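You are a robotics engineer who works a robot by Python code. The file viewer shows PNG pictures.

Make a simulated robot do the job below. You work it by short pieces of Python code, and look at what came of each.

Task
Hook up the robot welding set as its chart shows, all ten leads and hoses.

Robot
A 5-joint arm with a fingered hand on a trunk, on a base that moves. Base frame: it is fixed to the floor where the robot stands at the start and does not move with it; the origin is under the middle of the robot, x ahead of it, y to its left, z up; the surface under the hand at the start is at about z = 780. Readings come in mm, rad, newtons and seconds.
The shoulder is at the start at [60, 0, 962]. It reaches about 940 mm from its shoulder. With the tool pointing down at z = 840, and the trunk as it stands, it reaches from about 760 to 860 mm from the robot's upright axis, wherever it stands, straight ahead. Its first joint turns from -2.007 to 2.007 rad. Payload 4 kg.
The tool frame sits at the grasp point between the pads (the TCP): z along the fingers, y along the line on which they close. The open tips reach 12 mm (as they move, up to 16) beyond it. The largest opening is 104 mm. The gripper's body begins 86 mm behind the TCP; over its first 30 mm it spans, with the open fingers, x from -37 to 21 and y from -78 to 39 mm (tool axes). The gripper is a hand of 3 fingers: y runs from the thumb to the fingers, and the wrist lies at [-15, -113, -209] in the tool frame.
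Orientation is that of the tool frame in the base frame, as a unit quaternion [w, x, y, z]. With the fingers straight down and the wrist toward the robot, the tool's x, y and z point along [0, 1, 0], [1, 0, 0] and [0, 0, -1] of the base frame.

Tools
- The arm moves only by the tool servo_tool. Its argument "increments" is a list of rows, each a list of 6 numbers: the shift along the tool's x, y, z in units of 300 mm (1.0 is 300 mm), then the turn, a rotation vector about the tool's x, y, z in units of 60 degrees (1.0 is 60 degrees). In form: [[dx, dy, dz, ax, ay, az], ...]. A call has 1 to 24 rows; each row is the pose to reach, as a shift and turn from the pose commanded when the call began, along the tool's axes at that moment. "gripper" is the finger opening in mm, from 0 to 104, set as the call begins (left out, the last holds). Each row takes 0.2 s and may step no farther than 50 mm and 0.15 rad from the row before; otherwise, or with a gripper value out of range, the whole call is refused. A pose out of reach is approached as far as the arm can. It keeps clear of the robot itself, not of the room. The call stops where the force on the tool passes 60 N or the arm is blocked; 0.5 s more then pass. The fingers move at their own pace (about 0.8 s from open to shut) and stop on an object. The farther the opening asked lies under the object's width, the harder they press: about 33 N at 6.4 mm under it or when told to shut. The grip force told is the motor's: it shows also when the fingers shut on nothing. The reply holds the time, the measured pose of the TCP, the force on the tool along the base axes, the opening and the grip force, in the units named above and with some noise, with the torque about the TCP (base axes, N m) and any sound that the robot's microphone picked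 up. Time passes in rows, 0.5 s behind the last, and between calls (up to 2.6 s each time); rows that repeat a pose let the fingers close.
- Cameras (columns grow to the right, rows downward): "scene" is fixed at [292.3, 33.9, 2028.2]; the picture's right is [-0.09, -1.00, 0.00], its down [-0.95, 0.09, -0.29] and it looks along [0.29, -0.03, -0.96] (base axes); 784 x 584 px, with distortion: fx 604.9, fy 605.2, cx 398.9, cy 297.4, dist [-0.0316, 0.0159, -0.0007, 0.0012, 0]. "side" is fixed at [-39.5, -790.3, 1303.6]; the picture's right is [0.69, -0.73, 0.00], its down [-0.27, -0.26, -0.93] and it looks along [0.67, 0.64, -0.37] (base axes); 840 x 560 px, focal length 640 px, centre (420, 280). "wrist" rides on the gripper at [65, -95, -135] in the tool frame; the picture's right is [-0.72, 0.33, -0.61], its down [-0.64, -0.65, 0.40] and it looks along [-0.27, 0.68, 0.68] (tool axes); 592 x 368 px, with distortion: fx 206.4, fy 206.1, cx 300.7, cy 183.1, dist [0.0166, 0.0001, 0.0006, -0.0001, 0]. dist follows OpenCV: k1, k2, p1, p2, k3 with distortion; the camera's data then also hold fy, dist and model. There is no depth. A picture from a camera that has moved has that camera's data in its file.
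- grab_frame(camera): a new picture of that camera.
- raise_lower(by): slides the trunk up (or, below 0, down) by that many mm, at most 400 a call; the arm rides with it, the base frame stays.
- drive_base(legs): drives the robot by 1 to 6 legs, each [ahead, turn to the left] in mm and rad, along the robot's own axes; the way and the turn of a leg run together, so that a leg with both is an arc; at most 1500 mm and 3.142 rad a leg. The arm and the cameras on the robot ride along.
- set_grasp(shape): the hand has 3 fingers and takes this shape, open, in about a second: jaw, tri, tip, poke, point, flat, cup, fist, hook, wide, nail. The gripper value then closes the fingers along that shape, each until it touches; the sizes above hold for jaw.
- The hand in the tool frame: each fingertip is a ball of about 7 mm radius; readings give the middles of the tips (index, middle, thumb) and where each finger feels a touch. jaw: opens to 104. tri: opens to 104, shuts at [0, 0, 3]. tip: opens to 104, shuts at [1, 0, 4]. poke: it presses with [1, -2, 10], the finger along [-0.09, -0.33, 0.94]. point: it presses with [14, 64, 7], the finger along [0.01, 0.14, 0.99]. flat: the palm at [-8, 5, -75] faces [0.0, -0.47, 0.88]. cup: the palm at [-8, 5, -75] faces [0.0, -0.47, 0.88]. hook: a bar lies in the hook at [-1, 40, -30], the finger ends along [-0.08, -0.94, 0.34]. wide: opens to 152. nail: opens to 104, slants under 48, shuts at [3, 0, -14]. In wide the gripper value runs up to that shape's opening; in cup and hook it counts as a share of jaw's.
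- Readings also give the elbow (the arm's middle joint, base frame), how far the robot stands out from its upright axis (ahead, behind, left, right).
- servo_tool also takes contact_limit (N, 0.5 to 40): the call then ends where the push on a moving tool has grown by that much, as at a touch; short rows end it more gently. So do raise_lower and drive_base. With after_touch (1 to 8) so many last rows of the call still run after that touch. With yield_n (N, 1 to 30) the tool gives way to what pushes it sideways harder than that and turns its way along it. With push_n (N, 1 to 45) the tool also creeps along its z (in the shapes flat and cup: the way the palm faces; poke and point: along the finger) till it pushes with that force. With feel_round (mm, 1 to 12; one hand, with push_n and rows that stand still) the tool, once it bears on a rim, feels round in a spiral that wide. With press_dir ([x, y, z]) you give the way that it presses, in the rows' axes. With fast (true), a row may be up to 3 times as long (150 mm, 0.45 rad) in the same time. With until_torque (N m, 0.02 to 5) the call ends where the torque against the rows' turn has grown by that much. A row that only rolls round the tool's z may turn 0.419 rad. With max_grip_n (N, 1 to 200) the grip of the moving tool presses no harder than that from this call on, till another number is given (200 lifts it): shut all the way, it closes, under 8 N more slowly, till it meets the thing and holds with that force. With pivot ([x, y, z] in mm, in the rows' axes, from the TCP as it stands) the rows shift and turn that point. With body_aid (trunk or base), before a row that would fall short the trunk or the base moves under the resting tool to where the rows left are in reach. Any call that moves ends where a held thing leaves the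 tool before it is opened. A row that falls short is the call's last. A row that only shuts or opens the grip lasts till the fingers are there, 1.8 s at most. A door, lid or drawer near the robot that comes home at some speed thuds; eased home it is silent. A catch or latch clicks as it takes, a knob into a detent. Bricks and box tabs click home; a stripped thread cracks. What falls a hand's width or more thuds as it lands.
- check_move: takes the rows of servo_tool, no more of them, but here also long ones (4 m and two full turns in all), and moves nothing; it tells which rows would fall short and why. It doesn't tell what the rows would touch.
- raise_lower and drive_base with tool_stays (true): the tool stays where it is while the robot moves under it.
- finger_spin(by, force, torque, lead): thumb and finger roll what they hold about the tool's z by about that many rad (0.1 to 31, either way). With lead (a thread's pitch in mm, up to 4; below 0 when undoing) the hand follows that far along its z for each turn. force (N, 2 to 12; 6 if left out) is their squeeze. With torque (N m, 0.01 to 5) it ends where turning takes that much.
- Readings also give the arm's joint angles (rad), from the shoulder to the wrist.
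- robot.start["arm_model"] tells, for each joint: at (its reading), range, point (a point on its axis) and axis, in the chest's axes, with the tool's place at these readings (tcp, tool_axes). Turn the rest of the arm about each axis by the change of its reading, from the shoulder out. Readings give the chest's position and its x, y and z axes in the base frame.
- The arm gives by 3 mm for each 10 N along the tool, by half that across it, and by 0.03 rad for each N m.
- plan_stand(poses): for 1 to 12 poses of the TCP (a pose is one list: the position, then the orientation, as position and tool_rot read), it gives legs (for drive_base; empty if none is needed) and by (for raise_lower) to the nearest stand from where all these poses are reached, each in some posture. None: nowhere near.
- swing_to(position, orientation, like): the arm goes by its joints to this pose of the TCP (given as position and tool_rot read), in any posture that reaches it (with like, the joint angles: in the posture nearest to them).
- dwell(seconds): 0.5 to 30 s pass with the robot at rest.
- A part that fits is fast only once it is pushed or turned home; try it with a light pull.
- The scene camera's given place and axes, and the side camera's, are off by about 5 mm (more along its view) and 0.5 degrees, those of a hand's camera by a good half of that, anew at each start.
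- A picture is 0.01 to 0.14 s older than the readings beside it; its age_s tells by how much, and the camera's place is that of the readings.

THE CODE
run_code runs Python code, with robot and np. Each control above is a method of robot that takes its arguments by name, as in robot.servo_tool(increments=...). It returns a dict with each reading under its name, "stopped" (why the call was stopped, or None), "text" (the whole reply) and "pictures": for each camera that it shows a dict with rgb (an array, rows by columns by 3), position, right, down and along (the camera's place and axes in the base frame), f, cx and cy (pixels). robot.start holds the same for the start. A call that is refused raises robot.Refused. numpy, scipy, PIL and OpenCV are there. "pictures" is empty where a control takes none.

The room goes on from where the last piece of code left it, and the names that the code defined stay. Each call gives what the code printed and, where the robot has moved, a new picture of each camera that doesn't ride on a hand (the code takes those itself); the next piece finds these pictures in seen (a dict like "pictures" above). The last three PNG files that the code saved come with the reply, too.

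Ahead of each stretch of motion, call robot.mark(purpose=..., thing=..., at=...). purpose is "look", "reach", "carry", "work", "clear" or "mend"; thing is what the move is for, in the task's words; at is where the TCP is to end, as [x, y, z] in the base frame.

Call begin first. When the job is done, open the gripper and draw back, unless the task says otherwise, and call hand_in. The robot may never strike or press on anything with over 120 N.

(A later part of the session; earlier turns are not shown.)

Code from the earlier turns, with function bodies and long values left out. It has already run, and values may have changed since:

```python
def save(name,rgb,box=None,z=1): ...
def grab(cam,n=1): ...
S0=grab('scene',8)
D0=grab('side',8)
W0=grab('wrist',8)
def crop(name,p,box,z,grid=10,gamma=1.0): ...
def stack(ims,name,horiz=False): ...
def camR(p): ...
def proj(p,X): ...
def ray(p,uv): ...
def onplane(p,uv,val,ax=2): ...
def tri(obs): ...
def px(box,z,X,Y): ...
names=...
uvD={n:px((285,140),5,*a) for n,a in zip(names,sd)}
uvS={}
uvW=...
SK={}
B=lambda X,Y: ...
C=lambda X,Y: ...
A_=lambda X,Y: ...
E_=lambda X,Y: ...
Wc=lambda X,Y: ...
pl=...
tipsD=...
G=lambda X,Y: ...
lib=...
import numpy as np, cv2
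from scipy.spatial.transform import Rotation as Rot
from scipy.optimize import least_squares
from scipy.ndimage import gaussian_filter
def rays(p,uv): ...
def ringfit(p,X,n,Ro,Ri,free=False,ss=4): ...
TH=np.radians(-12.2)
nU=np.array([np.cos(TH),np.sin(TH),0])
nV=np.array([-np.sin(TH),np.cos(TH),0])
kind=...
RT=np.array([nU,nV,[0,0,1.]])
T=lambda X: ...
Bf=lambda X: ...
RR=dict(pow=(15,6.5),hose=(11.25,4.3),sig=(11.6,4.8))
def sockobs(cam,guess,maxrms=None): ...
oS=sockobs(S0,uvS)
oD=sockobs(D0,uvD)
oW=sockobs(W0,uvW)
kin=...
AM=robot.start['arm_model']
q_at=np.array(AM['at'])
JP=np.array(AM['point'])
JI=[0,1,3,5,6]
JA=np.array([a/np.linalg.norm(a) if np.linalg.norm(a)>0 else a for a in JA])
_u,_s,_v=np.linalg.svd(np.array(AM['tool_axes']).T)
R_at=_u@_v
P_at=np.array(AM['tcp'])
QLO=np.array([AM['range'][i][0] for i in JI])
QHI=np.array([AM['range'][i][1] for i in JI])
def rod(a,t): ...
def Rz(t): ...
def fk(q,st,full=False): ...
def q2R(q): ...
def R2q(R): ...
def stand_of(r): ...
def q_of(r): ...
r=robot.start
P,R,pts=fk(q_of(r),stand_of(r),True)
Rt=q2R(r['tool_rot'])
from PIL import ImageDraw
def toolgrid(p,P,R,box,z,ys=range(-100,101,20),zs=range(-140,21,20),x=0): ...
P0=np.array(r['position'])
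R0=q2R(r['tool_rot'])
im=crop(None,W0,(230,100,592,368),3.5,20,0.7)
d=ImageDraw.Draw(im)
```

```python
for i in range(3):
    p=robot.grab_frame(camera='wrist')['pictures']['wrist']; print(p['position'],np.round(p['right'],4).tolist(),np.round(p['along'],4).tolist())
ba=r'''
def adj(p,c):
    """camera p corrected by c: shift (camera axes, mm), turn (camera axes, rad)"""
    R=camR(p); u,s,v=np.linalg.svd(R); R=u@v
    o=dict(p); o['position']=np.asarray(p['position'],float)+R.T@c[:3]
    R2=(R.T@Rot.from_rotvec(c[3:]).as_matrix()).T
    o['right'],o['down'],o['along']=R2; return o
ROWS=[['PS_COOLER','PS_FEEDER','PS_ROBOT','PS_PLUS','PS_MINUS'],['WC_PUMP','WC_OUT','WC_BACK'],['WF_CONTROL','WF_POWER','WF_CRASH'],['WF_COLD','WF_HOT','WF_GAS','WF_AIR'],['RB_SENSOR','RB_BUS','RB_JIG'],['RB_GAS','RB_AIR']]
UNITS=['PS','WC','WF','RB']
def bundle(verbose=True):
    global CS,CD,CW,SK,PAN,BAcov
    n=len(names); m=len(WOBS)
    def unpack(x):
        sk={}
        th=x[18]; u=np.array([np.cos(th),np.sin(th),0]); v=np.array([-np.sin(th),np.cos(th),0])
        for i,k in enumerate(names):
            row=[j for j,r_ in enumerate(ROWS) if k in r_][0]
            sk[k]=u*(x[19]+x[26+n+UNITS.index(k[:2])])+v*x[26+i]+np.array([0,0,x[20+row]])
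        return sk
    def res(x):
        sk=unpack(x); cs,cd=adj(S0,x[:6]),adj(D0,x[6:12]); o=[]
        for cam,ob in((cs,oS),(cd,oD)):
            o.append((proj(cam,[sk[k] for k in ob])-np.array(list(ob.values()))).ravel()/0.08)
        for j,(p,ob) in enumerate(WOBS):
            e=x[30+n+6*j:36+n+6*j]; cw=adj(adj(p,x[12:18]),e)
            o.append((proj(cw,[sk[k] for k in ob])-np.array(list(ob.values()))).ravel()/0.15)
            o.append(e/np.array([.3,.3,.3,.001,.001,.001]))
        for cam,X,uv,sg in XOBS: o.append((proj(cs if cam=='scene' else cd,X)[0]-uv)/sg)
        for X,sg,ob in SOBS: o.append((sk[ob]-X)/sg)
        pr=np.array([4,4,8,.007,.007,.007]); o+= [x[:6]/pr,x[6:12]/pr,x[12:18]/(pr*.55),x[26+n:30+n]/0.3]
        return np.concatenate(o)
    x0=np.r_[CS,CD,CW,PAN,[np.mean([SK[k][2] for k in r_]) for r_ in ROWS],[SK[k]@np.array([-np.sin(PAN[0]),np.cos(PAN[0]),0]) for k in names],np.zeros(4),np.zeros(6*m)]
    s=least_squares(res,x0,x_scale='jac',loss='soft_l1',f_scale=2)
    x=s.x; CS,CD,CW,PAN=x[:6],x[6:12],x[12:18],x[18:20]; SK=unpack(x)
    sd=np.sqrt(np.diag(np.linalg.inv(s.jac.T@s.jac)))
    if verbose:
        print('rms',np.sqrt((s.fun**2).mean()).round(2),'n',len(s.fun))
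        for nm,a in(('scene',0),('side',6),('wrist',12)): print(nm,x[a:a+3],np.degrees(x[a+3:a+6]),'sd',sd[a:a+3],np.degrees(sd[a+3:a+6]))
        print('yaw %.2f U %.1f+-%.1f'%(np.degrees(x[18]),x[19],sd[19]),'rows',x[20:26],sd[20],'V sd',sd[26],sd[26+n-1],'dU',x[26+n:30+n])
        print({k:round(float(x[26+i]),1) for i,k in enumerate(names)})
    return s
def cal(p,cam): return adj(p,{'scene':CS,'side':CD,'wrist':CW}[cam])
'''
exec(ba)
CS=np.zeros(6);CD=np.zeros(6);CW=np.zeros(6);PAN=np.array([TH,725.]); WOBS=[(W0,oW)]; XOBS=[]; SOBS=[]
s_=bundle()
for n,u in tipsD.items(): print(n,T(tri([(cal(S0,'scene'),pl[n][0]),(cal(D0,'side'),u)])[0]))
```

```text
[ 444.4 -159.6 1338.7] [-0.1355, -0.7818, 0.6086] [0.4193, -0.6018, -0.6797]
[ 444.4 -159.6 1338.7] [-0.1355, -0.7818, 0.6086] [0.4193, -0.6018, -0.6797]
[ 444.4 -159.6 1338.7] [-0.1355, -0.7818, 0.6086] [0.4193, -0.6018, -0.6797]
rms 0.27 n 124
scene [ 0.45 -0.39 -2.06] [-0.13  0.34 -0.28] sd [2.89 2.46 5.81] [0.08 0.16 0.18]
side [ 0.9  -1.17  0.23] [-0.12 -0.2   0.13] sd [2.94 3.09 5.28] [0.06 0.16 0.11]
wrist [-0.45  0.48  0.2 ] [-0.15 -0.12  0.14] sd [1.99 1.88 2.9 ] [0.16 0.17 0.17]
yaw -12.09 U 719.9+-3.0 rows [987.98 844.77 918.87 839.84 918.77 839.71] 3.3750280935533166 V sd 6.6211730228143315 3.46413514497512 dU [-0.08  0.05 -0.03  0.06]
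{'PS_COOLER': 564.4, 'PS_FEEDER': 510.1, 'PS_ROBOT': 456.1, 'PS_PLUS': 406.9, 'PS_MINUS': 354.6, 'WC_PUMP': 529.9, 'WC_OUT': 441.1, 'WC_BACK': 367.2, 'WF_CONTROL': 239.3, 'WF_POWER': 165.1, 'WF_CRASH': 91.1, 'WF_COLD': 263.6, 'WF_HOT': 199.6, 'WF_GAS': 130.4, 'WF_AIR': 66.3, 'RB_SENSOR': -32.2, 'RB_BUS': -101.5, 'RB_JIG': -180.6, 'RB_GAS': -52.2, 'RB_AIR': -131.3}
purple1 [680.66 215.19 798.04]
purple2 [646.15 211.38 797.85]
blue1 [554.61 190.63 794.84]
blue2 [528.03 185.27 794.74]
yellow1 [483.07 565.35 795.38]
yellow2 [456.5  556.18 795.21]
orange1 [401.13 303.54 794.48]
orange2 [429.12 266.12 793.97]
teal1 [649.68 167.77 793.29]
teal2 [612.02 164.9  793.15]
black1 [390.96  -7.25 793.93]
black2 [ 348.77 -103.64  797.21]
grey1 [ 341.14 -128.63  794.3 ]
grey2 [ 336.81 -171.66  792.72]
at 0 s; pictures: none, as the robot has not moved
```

```python
plan=r'''
D2R=np.pi/180
TH=np.radians(-12.1); nU=np.array([np.cos(TH),np.sin(TH),0]); nV=np.array([-np.sin(TH),np.cos(TH),0]); ZZ=np.array([0,0,1.])
RT=np.array([nU,nV,ZZ])
def T(X): return np.asarray(X,float)@RT.T
def Bf(X): return np.asarray(X,float)@RT
def wrap(a): return (a+np.pi)%(2*np.pi)-np.pi
def unit(v): v=np.asarray(v,float); return v/np.linalg.norm(v)
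def Ry(t): c,s=np.cos(t),np.sin(t); return np.array([[c,0,s],[0,1,0],[-s,0,c]])
def Rx(t): c,s=np.cos(t),np.sin(t); return np.array([[1,0,0],[0,c,-s],[0,s,c]])
def _el(v): return np.arctan2(v[2],v[0]*np.cos(q_at[0])-v[1]*np.sin(q_at[0]))
L1=np.linalg.norm(JP[3]-JP[1]); L2=np.linalg.norm(JP[5]-JP[3]); E1=_el(JP[3]-JP[1]); E2=_el(JP[5]-JP[3]); E3=_el(JA[6])
ROFF=(Rz(-q_at[0])@Ry(-E3)@Rx(q_at[6])).T@R_at; WT=R_at.T@(JP[5]-P_at); RAX=R_at.T@JA[6]
def Rof(phi,p,q7): return Rz(phi)@Ry(p)@Rx(q7)@ROFF
def shoulder(st): return np.array([st[0]+60*np.cos(st[2]),st[1]+60*np.sin(st[2]),st[3]+.1])
def ikc(c,st):
    """c=(x,y,z,pitch,roll) -> q,R,reach"""
    Sh=shoulder(st); P=np.asarray(c[:3],float); v=Ry(c[3])@Rx(c[4])@ROFF@WT; d=P-Sh
    D=np.hypot(d[0],d[1]); phi=np.arctan2(d[1],d[0])+np.arcsin(np.clip(v[1]/D,-1,1))
    R=Rof(phi,c[3],c[4]); W=P+R@WT-Sh; rho=W[0]*np.cos(phi)+W[1]*np.sin(phi); L=np.hypot(rho,W[2])
    Lc=min(L,L1+L2-1e-6); e1=np.arctan2(W[2],rho)+np.arccos(np.clip((L1*L1+Lc*Lc-L2*L2)/(2*L1*Lc),-1,1))
    e2=np.arctan2(W[2]-L1*np.sin(e1),rho-L1*np.cos(e1))
    d2=E1-e1; d4=E2-e2-d2; d6=E3+c[3]-d2-d4
    return np.array([-wrap(phi-st[2]),q_at[1]+d2,q_at[3]+d4,q_at[5]+d6,c[4]]),R,L
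def cof(r):
    """config from a reading: measured TCP, pitch and roll from the measured orientation"""
    st=stand_of(r); R=q2R(r['tool_rot']); P=np.array(r['position'],float); W=P+R@WT-shoulder(st); phi=np.arctan2(W[1],W[0])
    M=Rz(-phi)@R@ROFF.T; p=np.arctan2(-M[2,0],M[0,0]); N=Ry(-p)@M
    return np.r_[P,p,np.arctan2(N[2,1]-N[1,2],N[1,1]+N[2,2])]
def margin(q,L): return min(np.min(q-QLO),np.min(QHI-q),(692-L)/100)
def handsph(g):
    h=g/2; S=[]
    def seg(a,b,r,n): 
        for t in np.linspace(0,1,n): S.append(np.r_[np.array(a)*(1-t)+np.array(b)*t,r])
    S+= [[6,h+7,5,7],[-11,h+7,5,7],[0,-h-7,4,7]]
    k=g/104
    iP=(10,22+21*k,-34-4*k); mP=(-16,40+27*k,-28-13*k); tM=(0,-21-20*k,-50)
    seg((7,h+9,-6),iP,8,3); seg(iP,(12,29,-78),9,4); seg((-12,h+13,-4),mP,8,3); seg(mP,(-20,29,-78),9,4)
    seg((0,-h-8,-8),tM,10,4); seg(tM,(0,-28,-88),14,3)
    for x in(-17,2): seg((x,18,-90),(x,-50,-122),21,5)
    seg((-15,-68,-148),(-15,-113,-209),45,4); S.append([68,-102,-142,19]); seg((55,-102,-150),(20,-100,-175),10,3)
    return np.array(S,float)
ZT=781.; UP=721.
def boxes():
    return dict(PS=([UP,320,700],[1080,600,1131]),WF=([UP,22,700],[1080,306,1003]),RB=([UP,-230,700],[1000,6,1001]),
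      nchart=([620,-700,700],[900,-385,1060]),nthings=([280,-1200,700],[900,-480,830]),lthings=([850,760,700],[1250,1200,1000]))
PLUGGED={}   # socket -> lead
def dbox(X,lo,hi):
    d=np.maximum(np.array(lo)-X,X-np.array(hi)); return np.linalg.norm(np.maximum(d,0),axis=1)+np.minimum(d.max(1),0)
def clear(c,st,g,extra=None,skip=()):
    q,R,L=ikc(c,st); S=handsph(g)
    if extra is not None: S=np.vstack([S,extra])
    X=c[:3]+S[:,:3]@R.T; rad=S[:,3]
    _,_,pts=fk(q,st,True); t=np.linspace(0,1,7)[:,None]
    X=np.vstack([X,pts[3]*(1-t)+pts[2]*t,pts[2]*(1-t)+pts[1]*t]); rad=np.r_[rad,np.full(7,45),np.full(7,55)]
    X=T(X); o={}
    o['table']=(X[3:,2]-rad[3:]-ZT).min(); o['tips']=(X[:3,2]-7-ZT).min()
    for k,(lo,hi) in boxes().items(): o[k]=(dbox(X,lo,hi)-rad).min()
    a=np.arctan2(72,291); Y=X-np.array([750,0,1005]); Y=np.c_[Y[:,0]*np.cos(a)-Y[:,2]*np.sin(a),Y[:,1],Y[:,0]*np.sin(a)+Y[:,2]*np.cos(a)]
    o['chart']=(dbox(Y,[0,-168,0],[60,258,303])-rad).min()
    for k in PLUGGED:
        if k in skip: continue
        s=T(SK[k]); u=np.clip(X[:,0],s[0]-62,s[0]); o[k]=(np.sqrt((X[:,0]-u)**2+(X[:,1]-s[1])**2+(X[:,2]-s[2])**2)-rad-9).min()
    return o,margin(q,L)
def worst(o,n=3): return [(k,round(float(v),1)) for k,v in sorted(o.items(),key=lambda kv:kv[1])[:n]]
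def pickR(psi,s,al,rho=0.):
    """plug azimuth psi (base frame), s=+-1, lean al, tilt rho (>0: finger side lower)"""
    d=np.array([np.cos(psi),np.sin(psi),0]); z=-np.cos(al)*ZZ+np.sin(al)*d; x=s*(np.cos(al)*d+np.sin(al)*ZZ)
    return rod(d,s*rho)@np.c_[x,np.cross(z,x),z]
def R2c(R,back):
    r=R@RAX; phi=np.arctan2(r[1],r[0])+(np.pi if back else 0); M=Rz(-phi)@R@ROFF.T; p=np.arctan2(-M[2,0],M[0,0]); N=Ry(-p)@M
    return wrap(phi),p,np.arctan2(N[2,1],N[1,1])
def solve_axis(pt,ax,X,d,st,c0):
    """config that puts tool point pt at X and tool axis ax along d"""
    def f(c):
        q,R,L=ikc(c,st); return np.r_[c[:3]+R@pt-X,(R@ax-d)*200]
    s=least_squares(f,c0,x_scale=[100,100,100,1,1]); return s.x,np.abs(s.fun).max()
def step(st,leg,t=1.):
    a,w=leg[0]*t,leg[1]*t; h=st[2]; k=np.sinc(w/2/np.pi)
    return np.array([st[0]+a*k*np.cos(h+w/2),st[1]+a*k*np.sin(h+w/2),h+w,st[3]])
def stT(st): return np.r_[T([st[0],st[1],0])[:2],np.degrees(wrap(st[2]-TH)),st[3]]
def stB(U,V,h,z): return np.r_[Bf([U,V,0])[:2],h*D2R+TH,z]
def cT(c): return np.r_[T(c[:3]),np.degrees(c[3:5])]
def cB(U,V,z,p,r): return np.r_[Bf([U,V,z]),p*D2R,r*D2R]
'''
exec(plan)
r=robot.start; st=stand_of(r); c=cof(r); print(cT(c),ikc(c,st)[0],q_of(r),clear(c,st,104))
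Sc=cal(S0,'scene'); Dc=cal(D0,'side')
print('corner',T(tri([(Sc,np.array([100.7,435.3])),(Dc,np.array([101.5,277.]))])[0]),'RB',T(tri([(Sc,np.array([567,286.])),(Dc,np.array([544,402.]))])[0]))
print('table',[T(onplane(Sc,a,784)) for a in [(101,435),(619,502),(624,165)]],'leg',T(onplane(Dc,(178,551),3)))
print('nchart',[T(onplane(Sc,a,784)) for a in [(656,262)]],T(tri([(Sc,np.array([713,139.])),(Dc,np.array([789,225.]))])[0]))
for n in('teal1','teal2'):
    P=[T(onplane(Sc,a,792)) for a in pl[n]]; print(n,P)
psi=93.5*D2R+TH
for al in(22,25,28):
  for rho in(0,-5):
    R=pickR(psi,1,al*D2R,rho*D2R); phi,p,q7=R2c(R,False); P=Bf([651,128,793]); W=T(P+R@WT); f=phi-TH
    print(al,rho,'phi %.1f p %.1f q7 %.1f'%(np.degrees(f),np.degrees(p),np.degrees(q7)),W,'shoulder V at U=-15: %.0f dist %.0f'%(W[1]-(W[0]+15)*np.tan(f),(W[0]+15)/np.cos(f)))
```

```text
[ 534.04 -156.84 1202.4    53.04    0.68] [0.58 0.04 1.31 1.14 0.01] [0.58 0.04 1.31 1.14 0.01] ({'table': np.float64(126.0), 'tips': np.float64(409.2795719033031), 'PS': np.float64(484.3600542468119), 'WF': np.float64(297.676028256327), 'RB': np.float64(228.51816273043138), 'nchart': np.float64(234.8387221052438), 'nthings': np.float64(461.5498005744883), 'lthings': np.float64(947.6488984510939), 'chart': np.float64(193.1083906236896)}, np.float64(0.35762500415393944))
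corner [286.86 695.   783.61] RB [ 722.39 -226.48  790.63]
table [array([287.39, 694.38, 784.  ]), array([ 289.03, -350.21,  784.  ]), array([1035.92, -346.9 ,  784.  ])] leg [330.58 658.34   3.  ]
nchart [array([ 804.22, -421.11,  784.  ])] [ 939.48 -409.18 1066.5 ]
teal1 [array([650.46, 166.68, 792.  ]), array([652.01, 150.91, 792.  ]), array([655.05, 105.58, 792.  ])]
teal2 [array([612.82, 163.83, 792.  ]), array([613.97, 147.72, 792.  ]), array([617.06, 102.35, 792.  ])]
22 0 phi 29.9 p 47.8 q7 33.9 [543.35  28.85 981.29] shoulder V at U=-15: -293 dist 644
22 -5 phi 27.8 p 43.3 q7 30.8 [527.4   27.88 970.69] shoulder V at U=-15: -258 dist 613
25 0 phi 32.8 p 46.4 q7 37.8 [543.94  19.14 976.2 ] shoulder V at U=-15: -341 dist 665
25 -5 phi 30.5 p 42.0 q7 34.5 [528.44  18.2  965.61] shoulder V at U=-15: -302 dist 631
28 0 phi 35.4 p 44.8 q7 41.5 [544.52   9.71 970.61] shoulder V at U=-15: -388 dist 687
28 -5 phi 33.1 p 40.5 q7 38.0 [529.5    8.8  960.04] shoulder V at U=-15: -346 dist 650
at 0 s; pictures: none, as the robot has not moved
```

```python
def show(r,extra=''):
    global cur
    cur=r
    c=cof(r); print('t %.1f'%r['t'],'stop',r['stopped'],'c',cT(c),'st',stT(stand_of(r)),'F',T(r['ft_force']),'g',r['gripper_width'],r['finger_force'],extra)
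    known={'stopped','text','t','position','tool_rot','ft_force','wrist_torque','gripper_width','finger_force','shape','fingertips','joint angles','elbow','trunk travel left (down, up)','robot x, y, heading','stands out','chest position','chest axes','pictures'}
    for k in r:
        if k not in known: print('   ',k,':',r[k])
    return r
robot.mark(purpose='reach',thing='teal hose, first plug',at=Bf([653,128,795]).tolist())
show(robot.raise_lower(by=100))
show(robot.drive_base(legs=[[0,0.75]]))
print(cur['text'])
W1=grab('wrist',4); save('a.png',W1['rgb'],None,1.5)
```

```text
t 1.8 stop None c [ 534.18 -155.58 1302.1    53.04    0.81] st [   0.47    0.2    12.04 1062.5 ] F [-0.11 -0.43  0.2 ] g 103.6 0.1 
t 4.2 stop None c [ 500.26  240.2  1301.8    52.98    0.58] st [   0.37    0.18   54.33 1062.4 ] F [-0.9   1.34 -0.2 ] g 103.6 0.0 
t: 4.2
position: [539.5, 130.0, 1301.8]
tool_rot: [-0.002, 0.656, 0.755, 0.002]
ft_force: [-0.6, 1.5, -0.2]
wrist_torque: [0.02, -0.03, 0.0]
gripper_width: 103.6
finger_force: 0.0
shape: jaw
fingertips: [[6.0, 57.7, 3.0], [-11.1, 59.0, 3.3], [-0.2, -58.8, 1.9]]
joint angles: [0.585, 0.044, 0.0, 1.312, 0.0, 1.14, 0.012]
elbow: [96.4, 48.4, 1400.2]
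trunk travel left (down, up): [-575.0, 415.0]
robot x, y, heading: [-1.4, -2.8, 0.737]
stands out: [552.0, 286.0, 326.0, 326.0]
chest position: [0.4, 0.1, 1062.4]
chest axes: [[0.7416, 0.6708, 0.0], [-0.6708, 0.7416, 0.0], [0.0, 0.0, 1.0]]
at 4 s; pictures: scene, side, a.png
```

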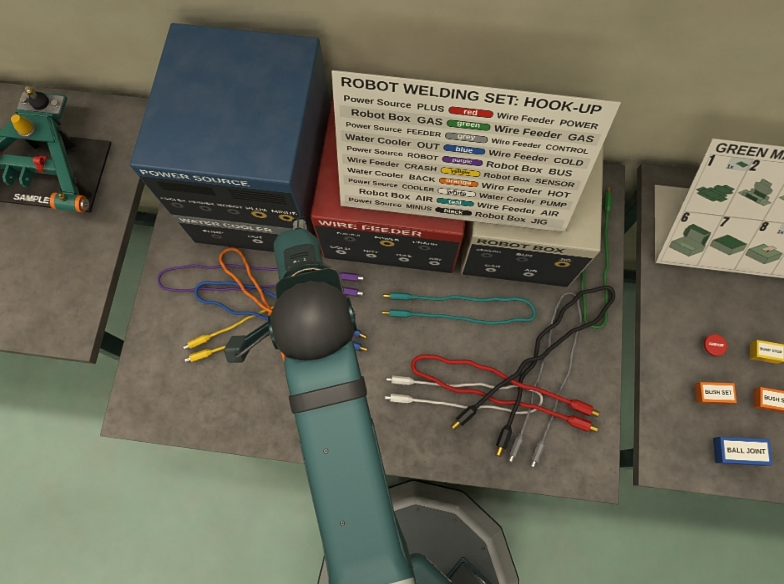

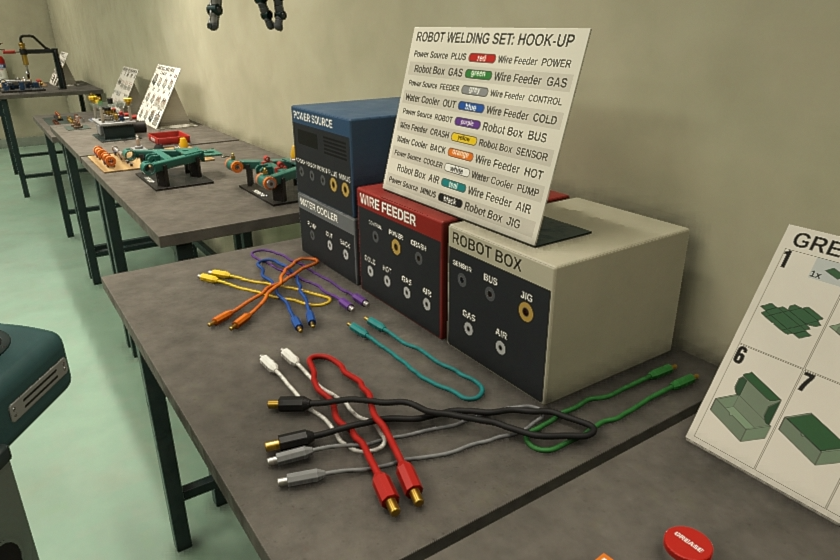

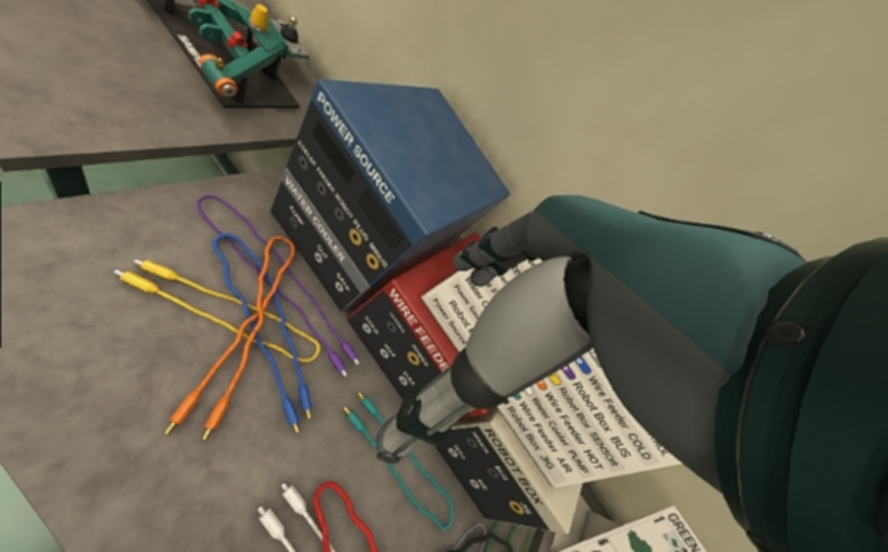

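```python
S1=grab('scene',6); D1=grab('side',6)
def occl(p,X,r):
    """is X hidden by the hand (sphere model) as seen from p"""
    S=handsph(r['gripper_width']); R=q2R(r['tool_rot']); C=np.array(r['position'])+S[:,:3]@R.T; o=np.asarray(p['position'],float)
    d=X-o; L=np.linalg.norm(d); d=d/L; t=(C-o)@d; dist=np.linalg.norm(C-o-np.outer(t,d),axis=1)
    ok=(t>25)&(t<L); return bool(np.any(dist[ok]<S[ok,3]+13*t[ok]/L+2))
def addview(W,r,skip=(),ov=None):
    Wc=cal(W,'wrist'); g={}
    for n in names:
        if n in skip or n in PLUGGED: continue
        if (SK[n]-Wc['position'])@Wc['along']<40 or occl(Wc,SK[n],r): continue
        if unit(SK[n]-Wc['position'])@nU<0.2: continue
        res=ringfit(Wc,SK[n],nU,*RR[kind[n]])
        if res and res[1]<0.13*res[2][1] and res[2][1]>15 and np.hypot(*res[3][:2])<7: g[n]=res[0]; print('  ',n,res[3],'%.1f'%res[1],res[2][1].round())
    if g: WOBS.append(({k:v for k,v in W.items() if k!='rgb'},g))
    return g
addview(W1,cur); s_=bundle()
st=stand_of(cur); goal=Bf([-20,-302,0]); d=goal[:2]-st[:2]; h=np.arctan2(-d[1],-d[0])
legs=[[0,float(wrap(h-st[2]))],[-float(np.linalg.norm(d)),0]]; print(legs)
show(robot.drive_base(legs=legs))
W2=grab('wrist',4); save('a.png',W2['rgb'],None,1.5)
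```

```text
PS_COOLER [5.82 1.24 0.54] 1.6 33.0
   PS_FEEDER [5.85 1.16 0.53] 1.2 33.0
   PS_ROBOT [5.76 1.16 0.52] 1.4 33.0
   PS_PLUS [5.7  1.49 0.61] 4.6 85.0
   PS_MINUS [5.82 1.52 0.61] 4.5 88.0
   WC_PUMP [5.24 1.   0.56] 1.6 31.0
   WC_OUT [5.75 1.2  0.72] 4.8 133.0
   WC_BACK [5.6  1.29 0.68] 4.4 133.0
   WF_CONTROL [5.42 1.19 0.55] 1.7 33.0
   WF_POWER [5.31 1.24 0.57] 4.6 82.0
   WF_COLD [5.53 1.36 0.75] 3.4 146.0
   WF_HOT [5.36 1.26 0.71] 3.5 142.0
   WF_GAS [5.26 1.43 0.76] 4.7 141.0
   RB_BUS [3.73 1.3  0.63] 1.4 30.0
   RB_JIG [3.18 1.43 0.58] 5.9 77.0
   RB_AIR [3.45 0.85 0.69] 3.8 119.0
rms 0.33 n 162
scene [ -1.54   0.6  -13.29] [-0.11  0.22 -0.25] sd [2.11 2.14 3.15] [0.07 0.1  0.15]
side [ 0.72  0.89 -6.74] [-0.12 -0.25  0.2 ] sd [2.59 2.84 3.66] [0.06 0.15 0.08]
wrist [-0.22  2.13 -1.85] [-0.01 -0.27  0.22] sd [1.71 1.79 2.39] [0.12 0.11 0.12]
yaw -12.13 U 721.0+-2.8 rows [985.14 840.22 915.25 835.28 915.2  835.23] 3.0749040674010213 V sd 2.66560917294941 1.5884671200482123 dU [-0.02  0.02 -0.04  0.04]
{'PS_COOLER': 575.3, 'PS_FEEDER': 520.3, 'PS_ROBOT': 465.5, 'PS_PLUS': 415.6, 'PS_MINUS': 362.5, 'WC_PUMP': 540.6, 'WC_OUT': 450.6, 'WC_BACK': 375.7, 'WF_CONTROL': 245.8, 'WF_POWER': 170.7, 'WF_CRASH': 95.7, 'WF_COLD': 270.7, 'WF_HOT': 205.8, 'WF_GAS': 135.8, 'WF_AIR': 70.7, 'RB_SENSOR': -29.1, 'RB_BUS': -99.3, 'RB_JIG': -179.3, 'RB_GAS': -49.1, 'RB_AIR': -129.2}
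[[0, 0.5553030258722367], [-302.8674264588953, 0]]
t 8.0 stop None c [ 280.03  165.99 1303.2    52.94    0.6 ] st [ -21.42 -301.28   85.61 1062.6 ] F [-0.06  0.29 -0.7 ] g 103.6 0.1
at 8 s; pictures: scene, side, a.png
```

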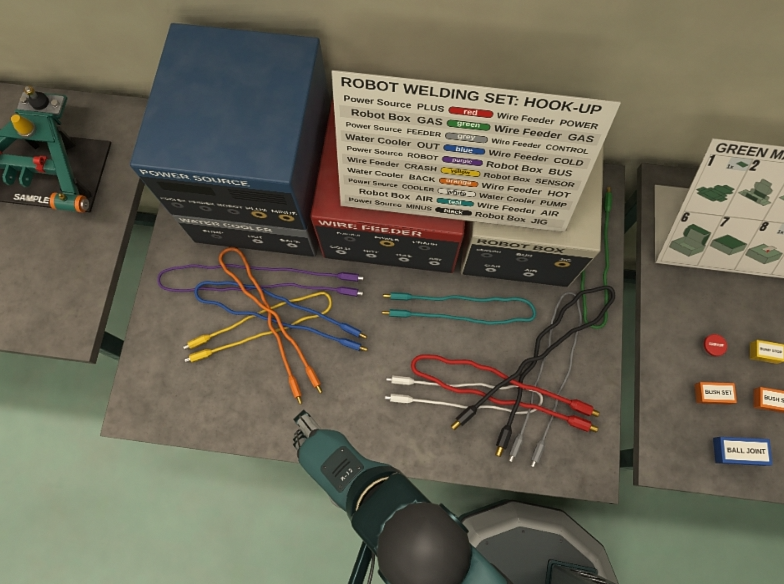

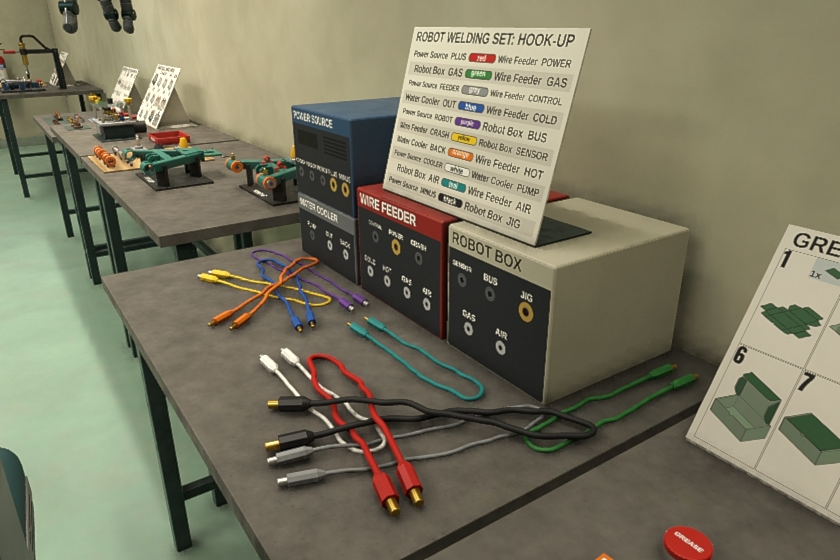

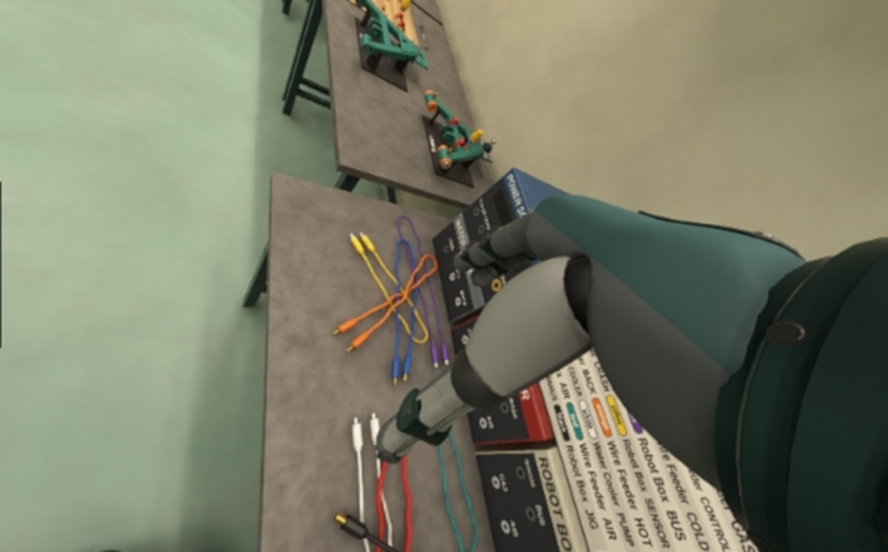

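```python
addview(W2,cur); s_=bundle()
mv=r'''
from scipy.interpolate import BSpline
def curve(cs,n=400):
    cs=np.array(cs,float); k=min(2,len(cs)-1)
    kn=np.r_[np.zeros(k),np.linspace(0,1,len(cs)-k+1),np.ones(k)]
    return BSpline(kn,cs,k)(np.linspace(0,1,n))
def timed(C,st,vmax=42,wmax=0.13,nmin=3):
    Rs=np.array([ikc(c,st)[1] for c in C]); dp=np.linalg.norm(np.diff(C[:,:3],axis=0),axis=1)
    da=(Rot.from_matrix(Rs[:-1]).inv()*Rot.from_matrix(Rs[1:])).magnitude()
    s=np.r_[0,np.cumsum(np.maximum(dp/vmax,da/wmax))]; S=s[-1]
    n=max(nmin,int(np.ceil(S))+2)
    while True:
        w=np.minimum(1,np.minimum((np.arange(n)+1)/2.5,(n-np.arange(n)-.3)/3.))
        if S/w.sum()<=1.0001: break
        n+=1
    u=np.cumsum(w)/w.sum()*S
    return np.array([[np.interp(x,s,C[:,j]) for j in range(5)] for x in u])
def rows_of(C,st,r):
    P0=np.array(r['position'],float); R0=q2R(r['tool_rot']); o=[]
    for c in C:
        R=ikc(c,st)[1]; o.append(np.r_[R0.T@(c[:3]-P0)/300,Rot.from_matrix(R0.T@R).as_rotvec()/(np.pi/3)].tolist())
    return o
def audit(C,st,g,extra=None,skip=()):
    w={};m=9
    for c in C:
        o,mg=clear(c,st,g,extra,skip); m=min(m,mg)
        for k,v in o.items(): w[k]=min(w.get(k,1e9),v)
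    return w,m
def go(cs,g=None,dry=False,extra=None,skip=(),tol=2,vmax=42,wmax=0.13,hold=0,raw=False,**kw):
    st=stand_of(cur); c0=cof(cur)
    C=np.array(cs) if raw else timed(curve([c0]+list(cs)),st,vmax,wmax)
    gg=cur['gripper_width'] if g is None else g
    w,m=audit(C,st,gg,extra,skip); print('rows',len(C),'clear',worst(w,4),'margin %.2f'%m)
    if dry: return C
    assert m>-0.03 and min(v for k,v in w.items() if k!='tips')>tol and w['tips']>-4,'unsafe'
    C=list(C)+[C[-1]]*hold; nch=int(np.ceil(len(C)/24)); per=int(np.ceil(len(C)/nch))
    for i in range(0,len(C),per):
        a=dict(kw); 
        if g is not None: a['gripper']=g
        r=show(robot.servo_tool(increments=rows_of(C[i:i+per],stand_of(cur),cur),**a))
        if r['stopped']: break
    print('   err',cT(cof(cur))-cT(C[-1]))
    return r
def pickplan(X,psi,s,back,st,al,rho,L=23.,zc=0.5,tips=None):
    """X: middle of the plug's front face (base frame); returns the grasp config, the yaw misfit and the plug in the tool frame"""
    tips=np.array(tips if tips is not None else [[6,15,5],[-11,15,5],[0,-15,4]],float)
    d=np.array([np.cos(psi),np.sin(psi),0]); G=X-d*L; e=0.
    for it in range(15):
        R=pickR(psi+e,s,al,rho); phi,p,q7=R2c(R,back); w=tips@R.T
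        mid=0.5*w[2]+0.25*(w[0]+w[1]); P=G-mid; P[2]=ZT+7+zc-w[:,2].min()
        W=P+R@WT-shoulder(st); e+=0.7*wrap(np.arctan2(W[1],W[0])-phi)
    de=np.array([np.cos(psi+e),np.sin(psi+e),0])
    return np.r_[P,p,q7],e,R.T@(G+de*L-P),R.T@de,(P+w)[:,2]-ZT
'''
exec(mv)
ZT=780.
Sc=cal(S1,'scene'); Dc=cal(D1,'side')
for n,u in tipsD.items(): print(n,T(tri([(Sc,pl[n][0]),(Dc,u)])[0]))
print('corner',T(tri([(Sc,np.array([100.7,435.3])),(Dc,np.array([101.5,277.]))])[0]))
P=[onplane(Sc,a,787.5) for a in pl['teal1']]; X=P[1]; d=P[0]-P[2]; psi=np.arctan2(d[1],d[0]); print(T(X),np.degrees(psi-TH))
st=stand_of(cur)
cg,e,pt,ax,hz=pickplan(X,psi,1,False,st,24*D2R,-5*D2R); print(cT(cg),np.degrees(e),pt,ax,hz,clear(cg,st,26))
ch=cg+np.r_[0,0,45,0,0]
C=go([ch+np.r_[-nU[:2]*60,130,0,0],ch],g=26,dry=True)
print(robot.check_move(increments=rows_of(C,st,cur))['text'])
print(ikc(ch,st)[1]@np.array(cur['fingertips']).T+ch[:3,None])
```

```text
PS_COOLER [ 2.4 -0.2  0.6] 2.5 37.0
   WC_PUMP [ 3.38 -1.9   0.53] 1.9 33.0
   WC_OUT [ 2.81 -1.74  0.68] 5.3 145.0
   WC_BACK [ 2.1  -0.52  0.63] 4.5 139.0
   RB_SENSOR [ 1.68 -0.06  0.64] 1.2 34.0
   RB_BUS [1.67 0.06 0.55] 1.4 33.0
   RB_GAS [1.62 0.15 0.76] 4.3 139.0
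   RB_AIR [1.73 0.01 0.67] 3.3 127.0
rms 0.36 n 184
scene [ -0.83   1.34 -13.25] [-0.12  0.2  -0.22] sd [1.97 1.87 3.17] [0.07 0.09 0.14]
side [-0.39  0.55 -6.86] [-0.13 -0.23  0.23] sd [2.23 2.55 2.94] [0.06 0.13 0.08]
wrist [-0.07  3.   -2.55] [-0.05 -0.24  0.27] sd [1.59 1.71 2.  ] [0.1  0.09 0.11]
yaw -12.17 U 719.7+-2.2 rows [985.77 840.96 915.95 836.04 915.88 835.99] 2.8117415900284795 V sd 2.622731469068876 1.2195123496569196 dU [-0.    0.01 -0.04  0.04]
{'PS_COOLER': 574.8, 'PS_FEEDER': 519.8, 'PS_ROBOT': 465.0, 'PS_PLUS': 415.2, 'PS_MINUS': 362.2, 'WC_PUMP': 540.1, 'WC_OUT': 450.2, 'WC_BACK': 375.4, 'WF_CONTROL': 245.6, 'WF_POWER': 170.5, 'WF_CRASH': 95.6, 'WF_COLD': 270.5, 'WF_HOT': 205.6, 'WF_GAS': 135.7, 'WF_AIR': 70.7, 'RB_SENSOR': -29.1, 'RB_BUS': -99.2, 'RB_JIG': -179.1, 'RB_GAS': -49.1, 'RB_AIR': -129.1}
purple1 [680.71 219.28 793.85]
purple2 [645.8  215.49 793.73]
blue1 [553.18 194.65 790.83]
blue2 [526.29 189.28 790.78]
yellow1 [481.8  574.28 791.43]
yellow2 [454.89 565.02 791.31]
orange1 [398.27 309.21 790.71]
orange2 [426.48 271.28 790.16]
teal1 [649.24 171.36 789.12]
teal2 [611.15 168.52 789.03]
black1 [387.27  -5.16 790.19]
black2 [ 344.44 -102.5   793.55]
grey1 [ 336.68 -127.72  790.62]
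grey2 [ 332.2  -171.18  789.02]
corner [282.34 706.48 779.88]
[651.31 155.49 787.5 ] 94.23058045564815
[652.61 131.86 795.2   42.4   33.28] -3.57798746258812 [18.51 -0.27 16.67] [0.91 0.   0.41] [14.39  7.5  10.25] ({'table': np.float64(8.243280069226103), 'tips': np.float64(0.9351574495350405), 'PS': np.float64(179.77071483282123), 'WF': np.float64(14.427323735828054), 'RB': np.float64(71.93829003971332), 'nchart': np.float64(369.8887708913972), 'nthings': np.float64(386.3992243288021), 'lthings': np.float64(638.2553017010914), 'chart': np.float64(131.3192117264857)}, np.float64(0.7858879286146384))
rows 17 clear [('WF', 14.4), ('tips', 45.9), ('table', 53.2), ('RB', 71.9)] margin 0.36
every row is in reach
fingertips at the last pose, as now bent (base frame): [[723.0, -13.0, 844.0], [722.0, -29.0, 836.0], [608.0, 4.0, 832.0]]
[[723.45 722.26 608.61]
 [-12.72 -28.29   4.3 ]
 [844.93 837.84 833.27]]
at 8 s; pictures: scene, side
```

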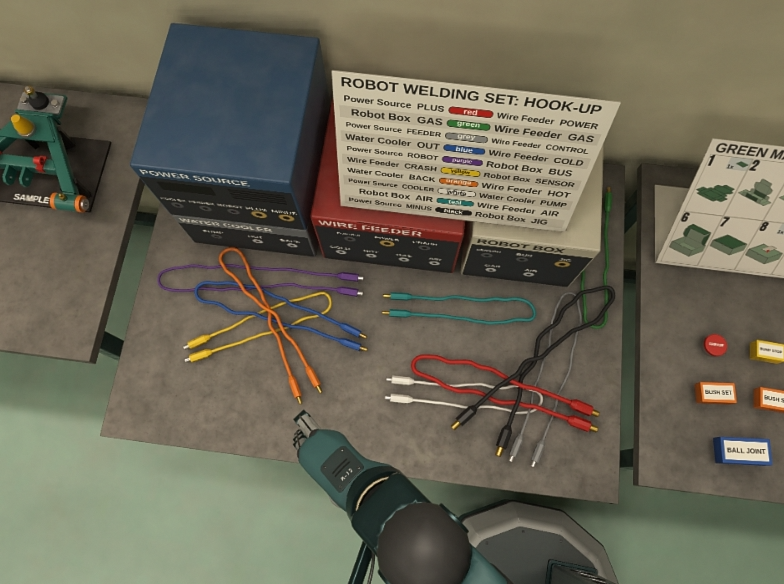

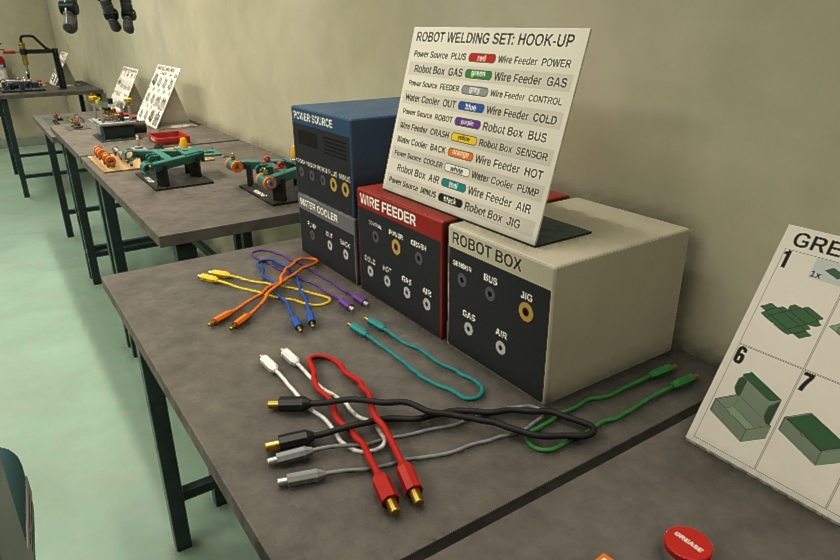

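```python
robot.mark(purpose='reach',thing='teal hose, first plug',at=cg[:3].tolist())
go([ch+np.r_[-nU[:2]*60,130,0,0],ch],g=26)
print(cur['fingertips'],cur['joint angles'],ikc(cof(cur),stand_of(cur))[0])
W3=grab('wrist',4); addview(W3,cur); s_=bundle()
crop('a.png',W3,(60,40,420,368),3.5,20,0.8)
crop('b.png',grab('side',3),(280,200,460,360),6,10,0.8)
```

```text
rows 17 clear [('WF', 14.4), ('tips', 45.9), ('table', 53.2), ('RB', 71.9)] margin 0.36
t 11.8 stop None c [651.8  130.63 840.1   42.29  33.09] st [ -21.33 -300.75   85.61 1062.6 ] F [ 0.36  0.69 -0.6 ] g 27.6 0.0 
    joints allow a turn about the tool's z of : [0.0, 0.0]
   err [-0.81 -1.23 -0.1  -0.11 -0.19]
[[6.9, 19.9, 3.3], [-11.5, 19.7, 4.2], [-0.3, -21.0, 3.1]] [1.03, 1.014, 0.0, 1.241, 0.0, 0.054, 0.578] [1.03 1.01 1.25 0.05 0.58]
   WC_OUT [-3.88  1.16  0.63] 6.0 115.0
   WC_BACK [-2.87  1.03  0.02] 11.2 105.0
   WF_CONTROL [-1.45 -0.03  0.42] 4.0 34.0
   WF_POWER [-0.64 -0.19  0.62] 6.6 81.0
   WF_COLD [-1.56  0.86  0.61] 5.3 118.0
   WF_HOT [-0.97  0.77  0.59] 4.7 115.0
rms 0.38 n 202
scene [ -0.87   0.7  -15.14] [-0.07  0.24 -0.07] sd [1.71 1.6  1.66] [0.06 0.08 0.11]
side [-0.4   1.76 -8.03] [-0.1  -0.12  0.27] sd [1.7  1.49 2.32] [0.05 0.11 0.07]
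wrist [ 0.18  2.76 -2.39] [-0.08 -0.13  0.36] sd [1.06 1.05 1.19] [0.09 0.07 0.09]
yaw -12.32 U 721.6+-1.1 rows [985.11 840.04 915.12 835.11 915.1  835.11] 1.340147048840953 V sd 1.2862469537810262 1.128435472481992 dU [-0.03  0.03 -0.03  0.03]
{'PS_COOLER': 577.4, 'PS_FEEDER': 522.2, 'PS_ROBOT': 467.2, 'PS_PLUS': 417.2, 'PS_MINUS': 364.1, 'WC_PUMP': 542.6, 'WC_OUT': 452.3, 'WC_BACK': 377.3, 'WF_CONTROL': 247.1, 'WF_POWER': 171.9, 'WF_CRASH': 96.8, 'WF_COLD': 272.1, 'WF_HOT': 207.0, 'WF_GAS': 136.9, 'WF_AIR': 71.7, 'RB_SENSOR': -28.3, 'RB_BUS': -98.6, 'RB_JIG': -178.7, 'RB_GAS': -48.3, 'RB_AIR': -128.5}
at 12 s; pictures: scene, side, a.png, b.png
```

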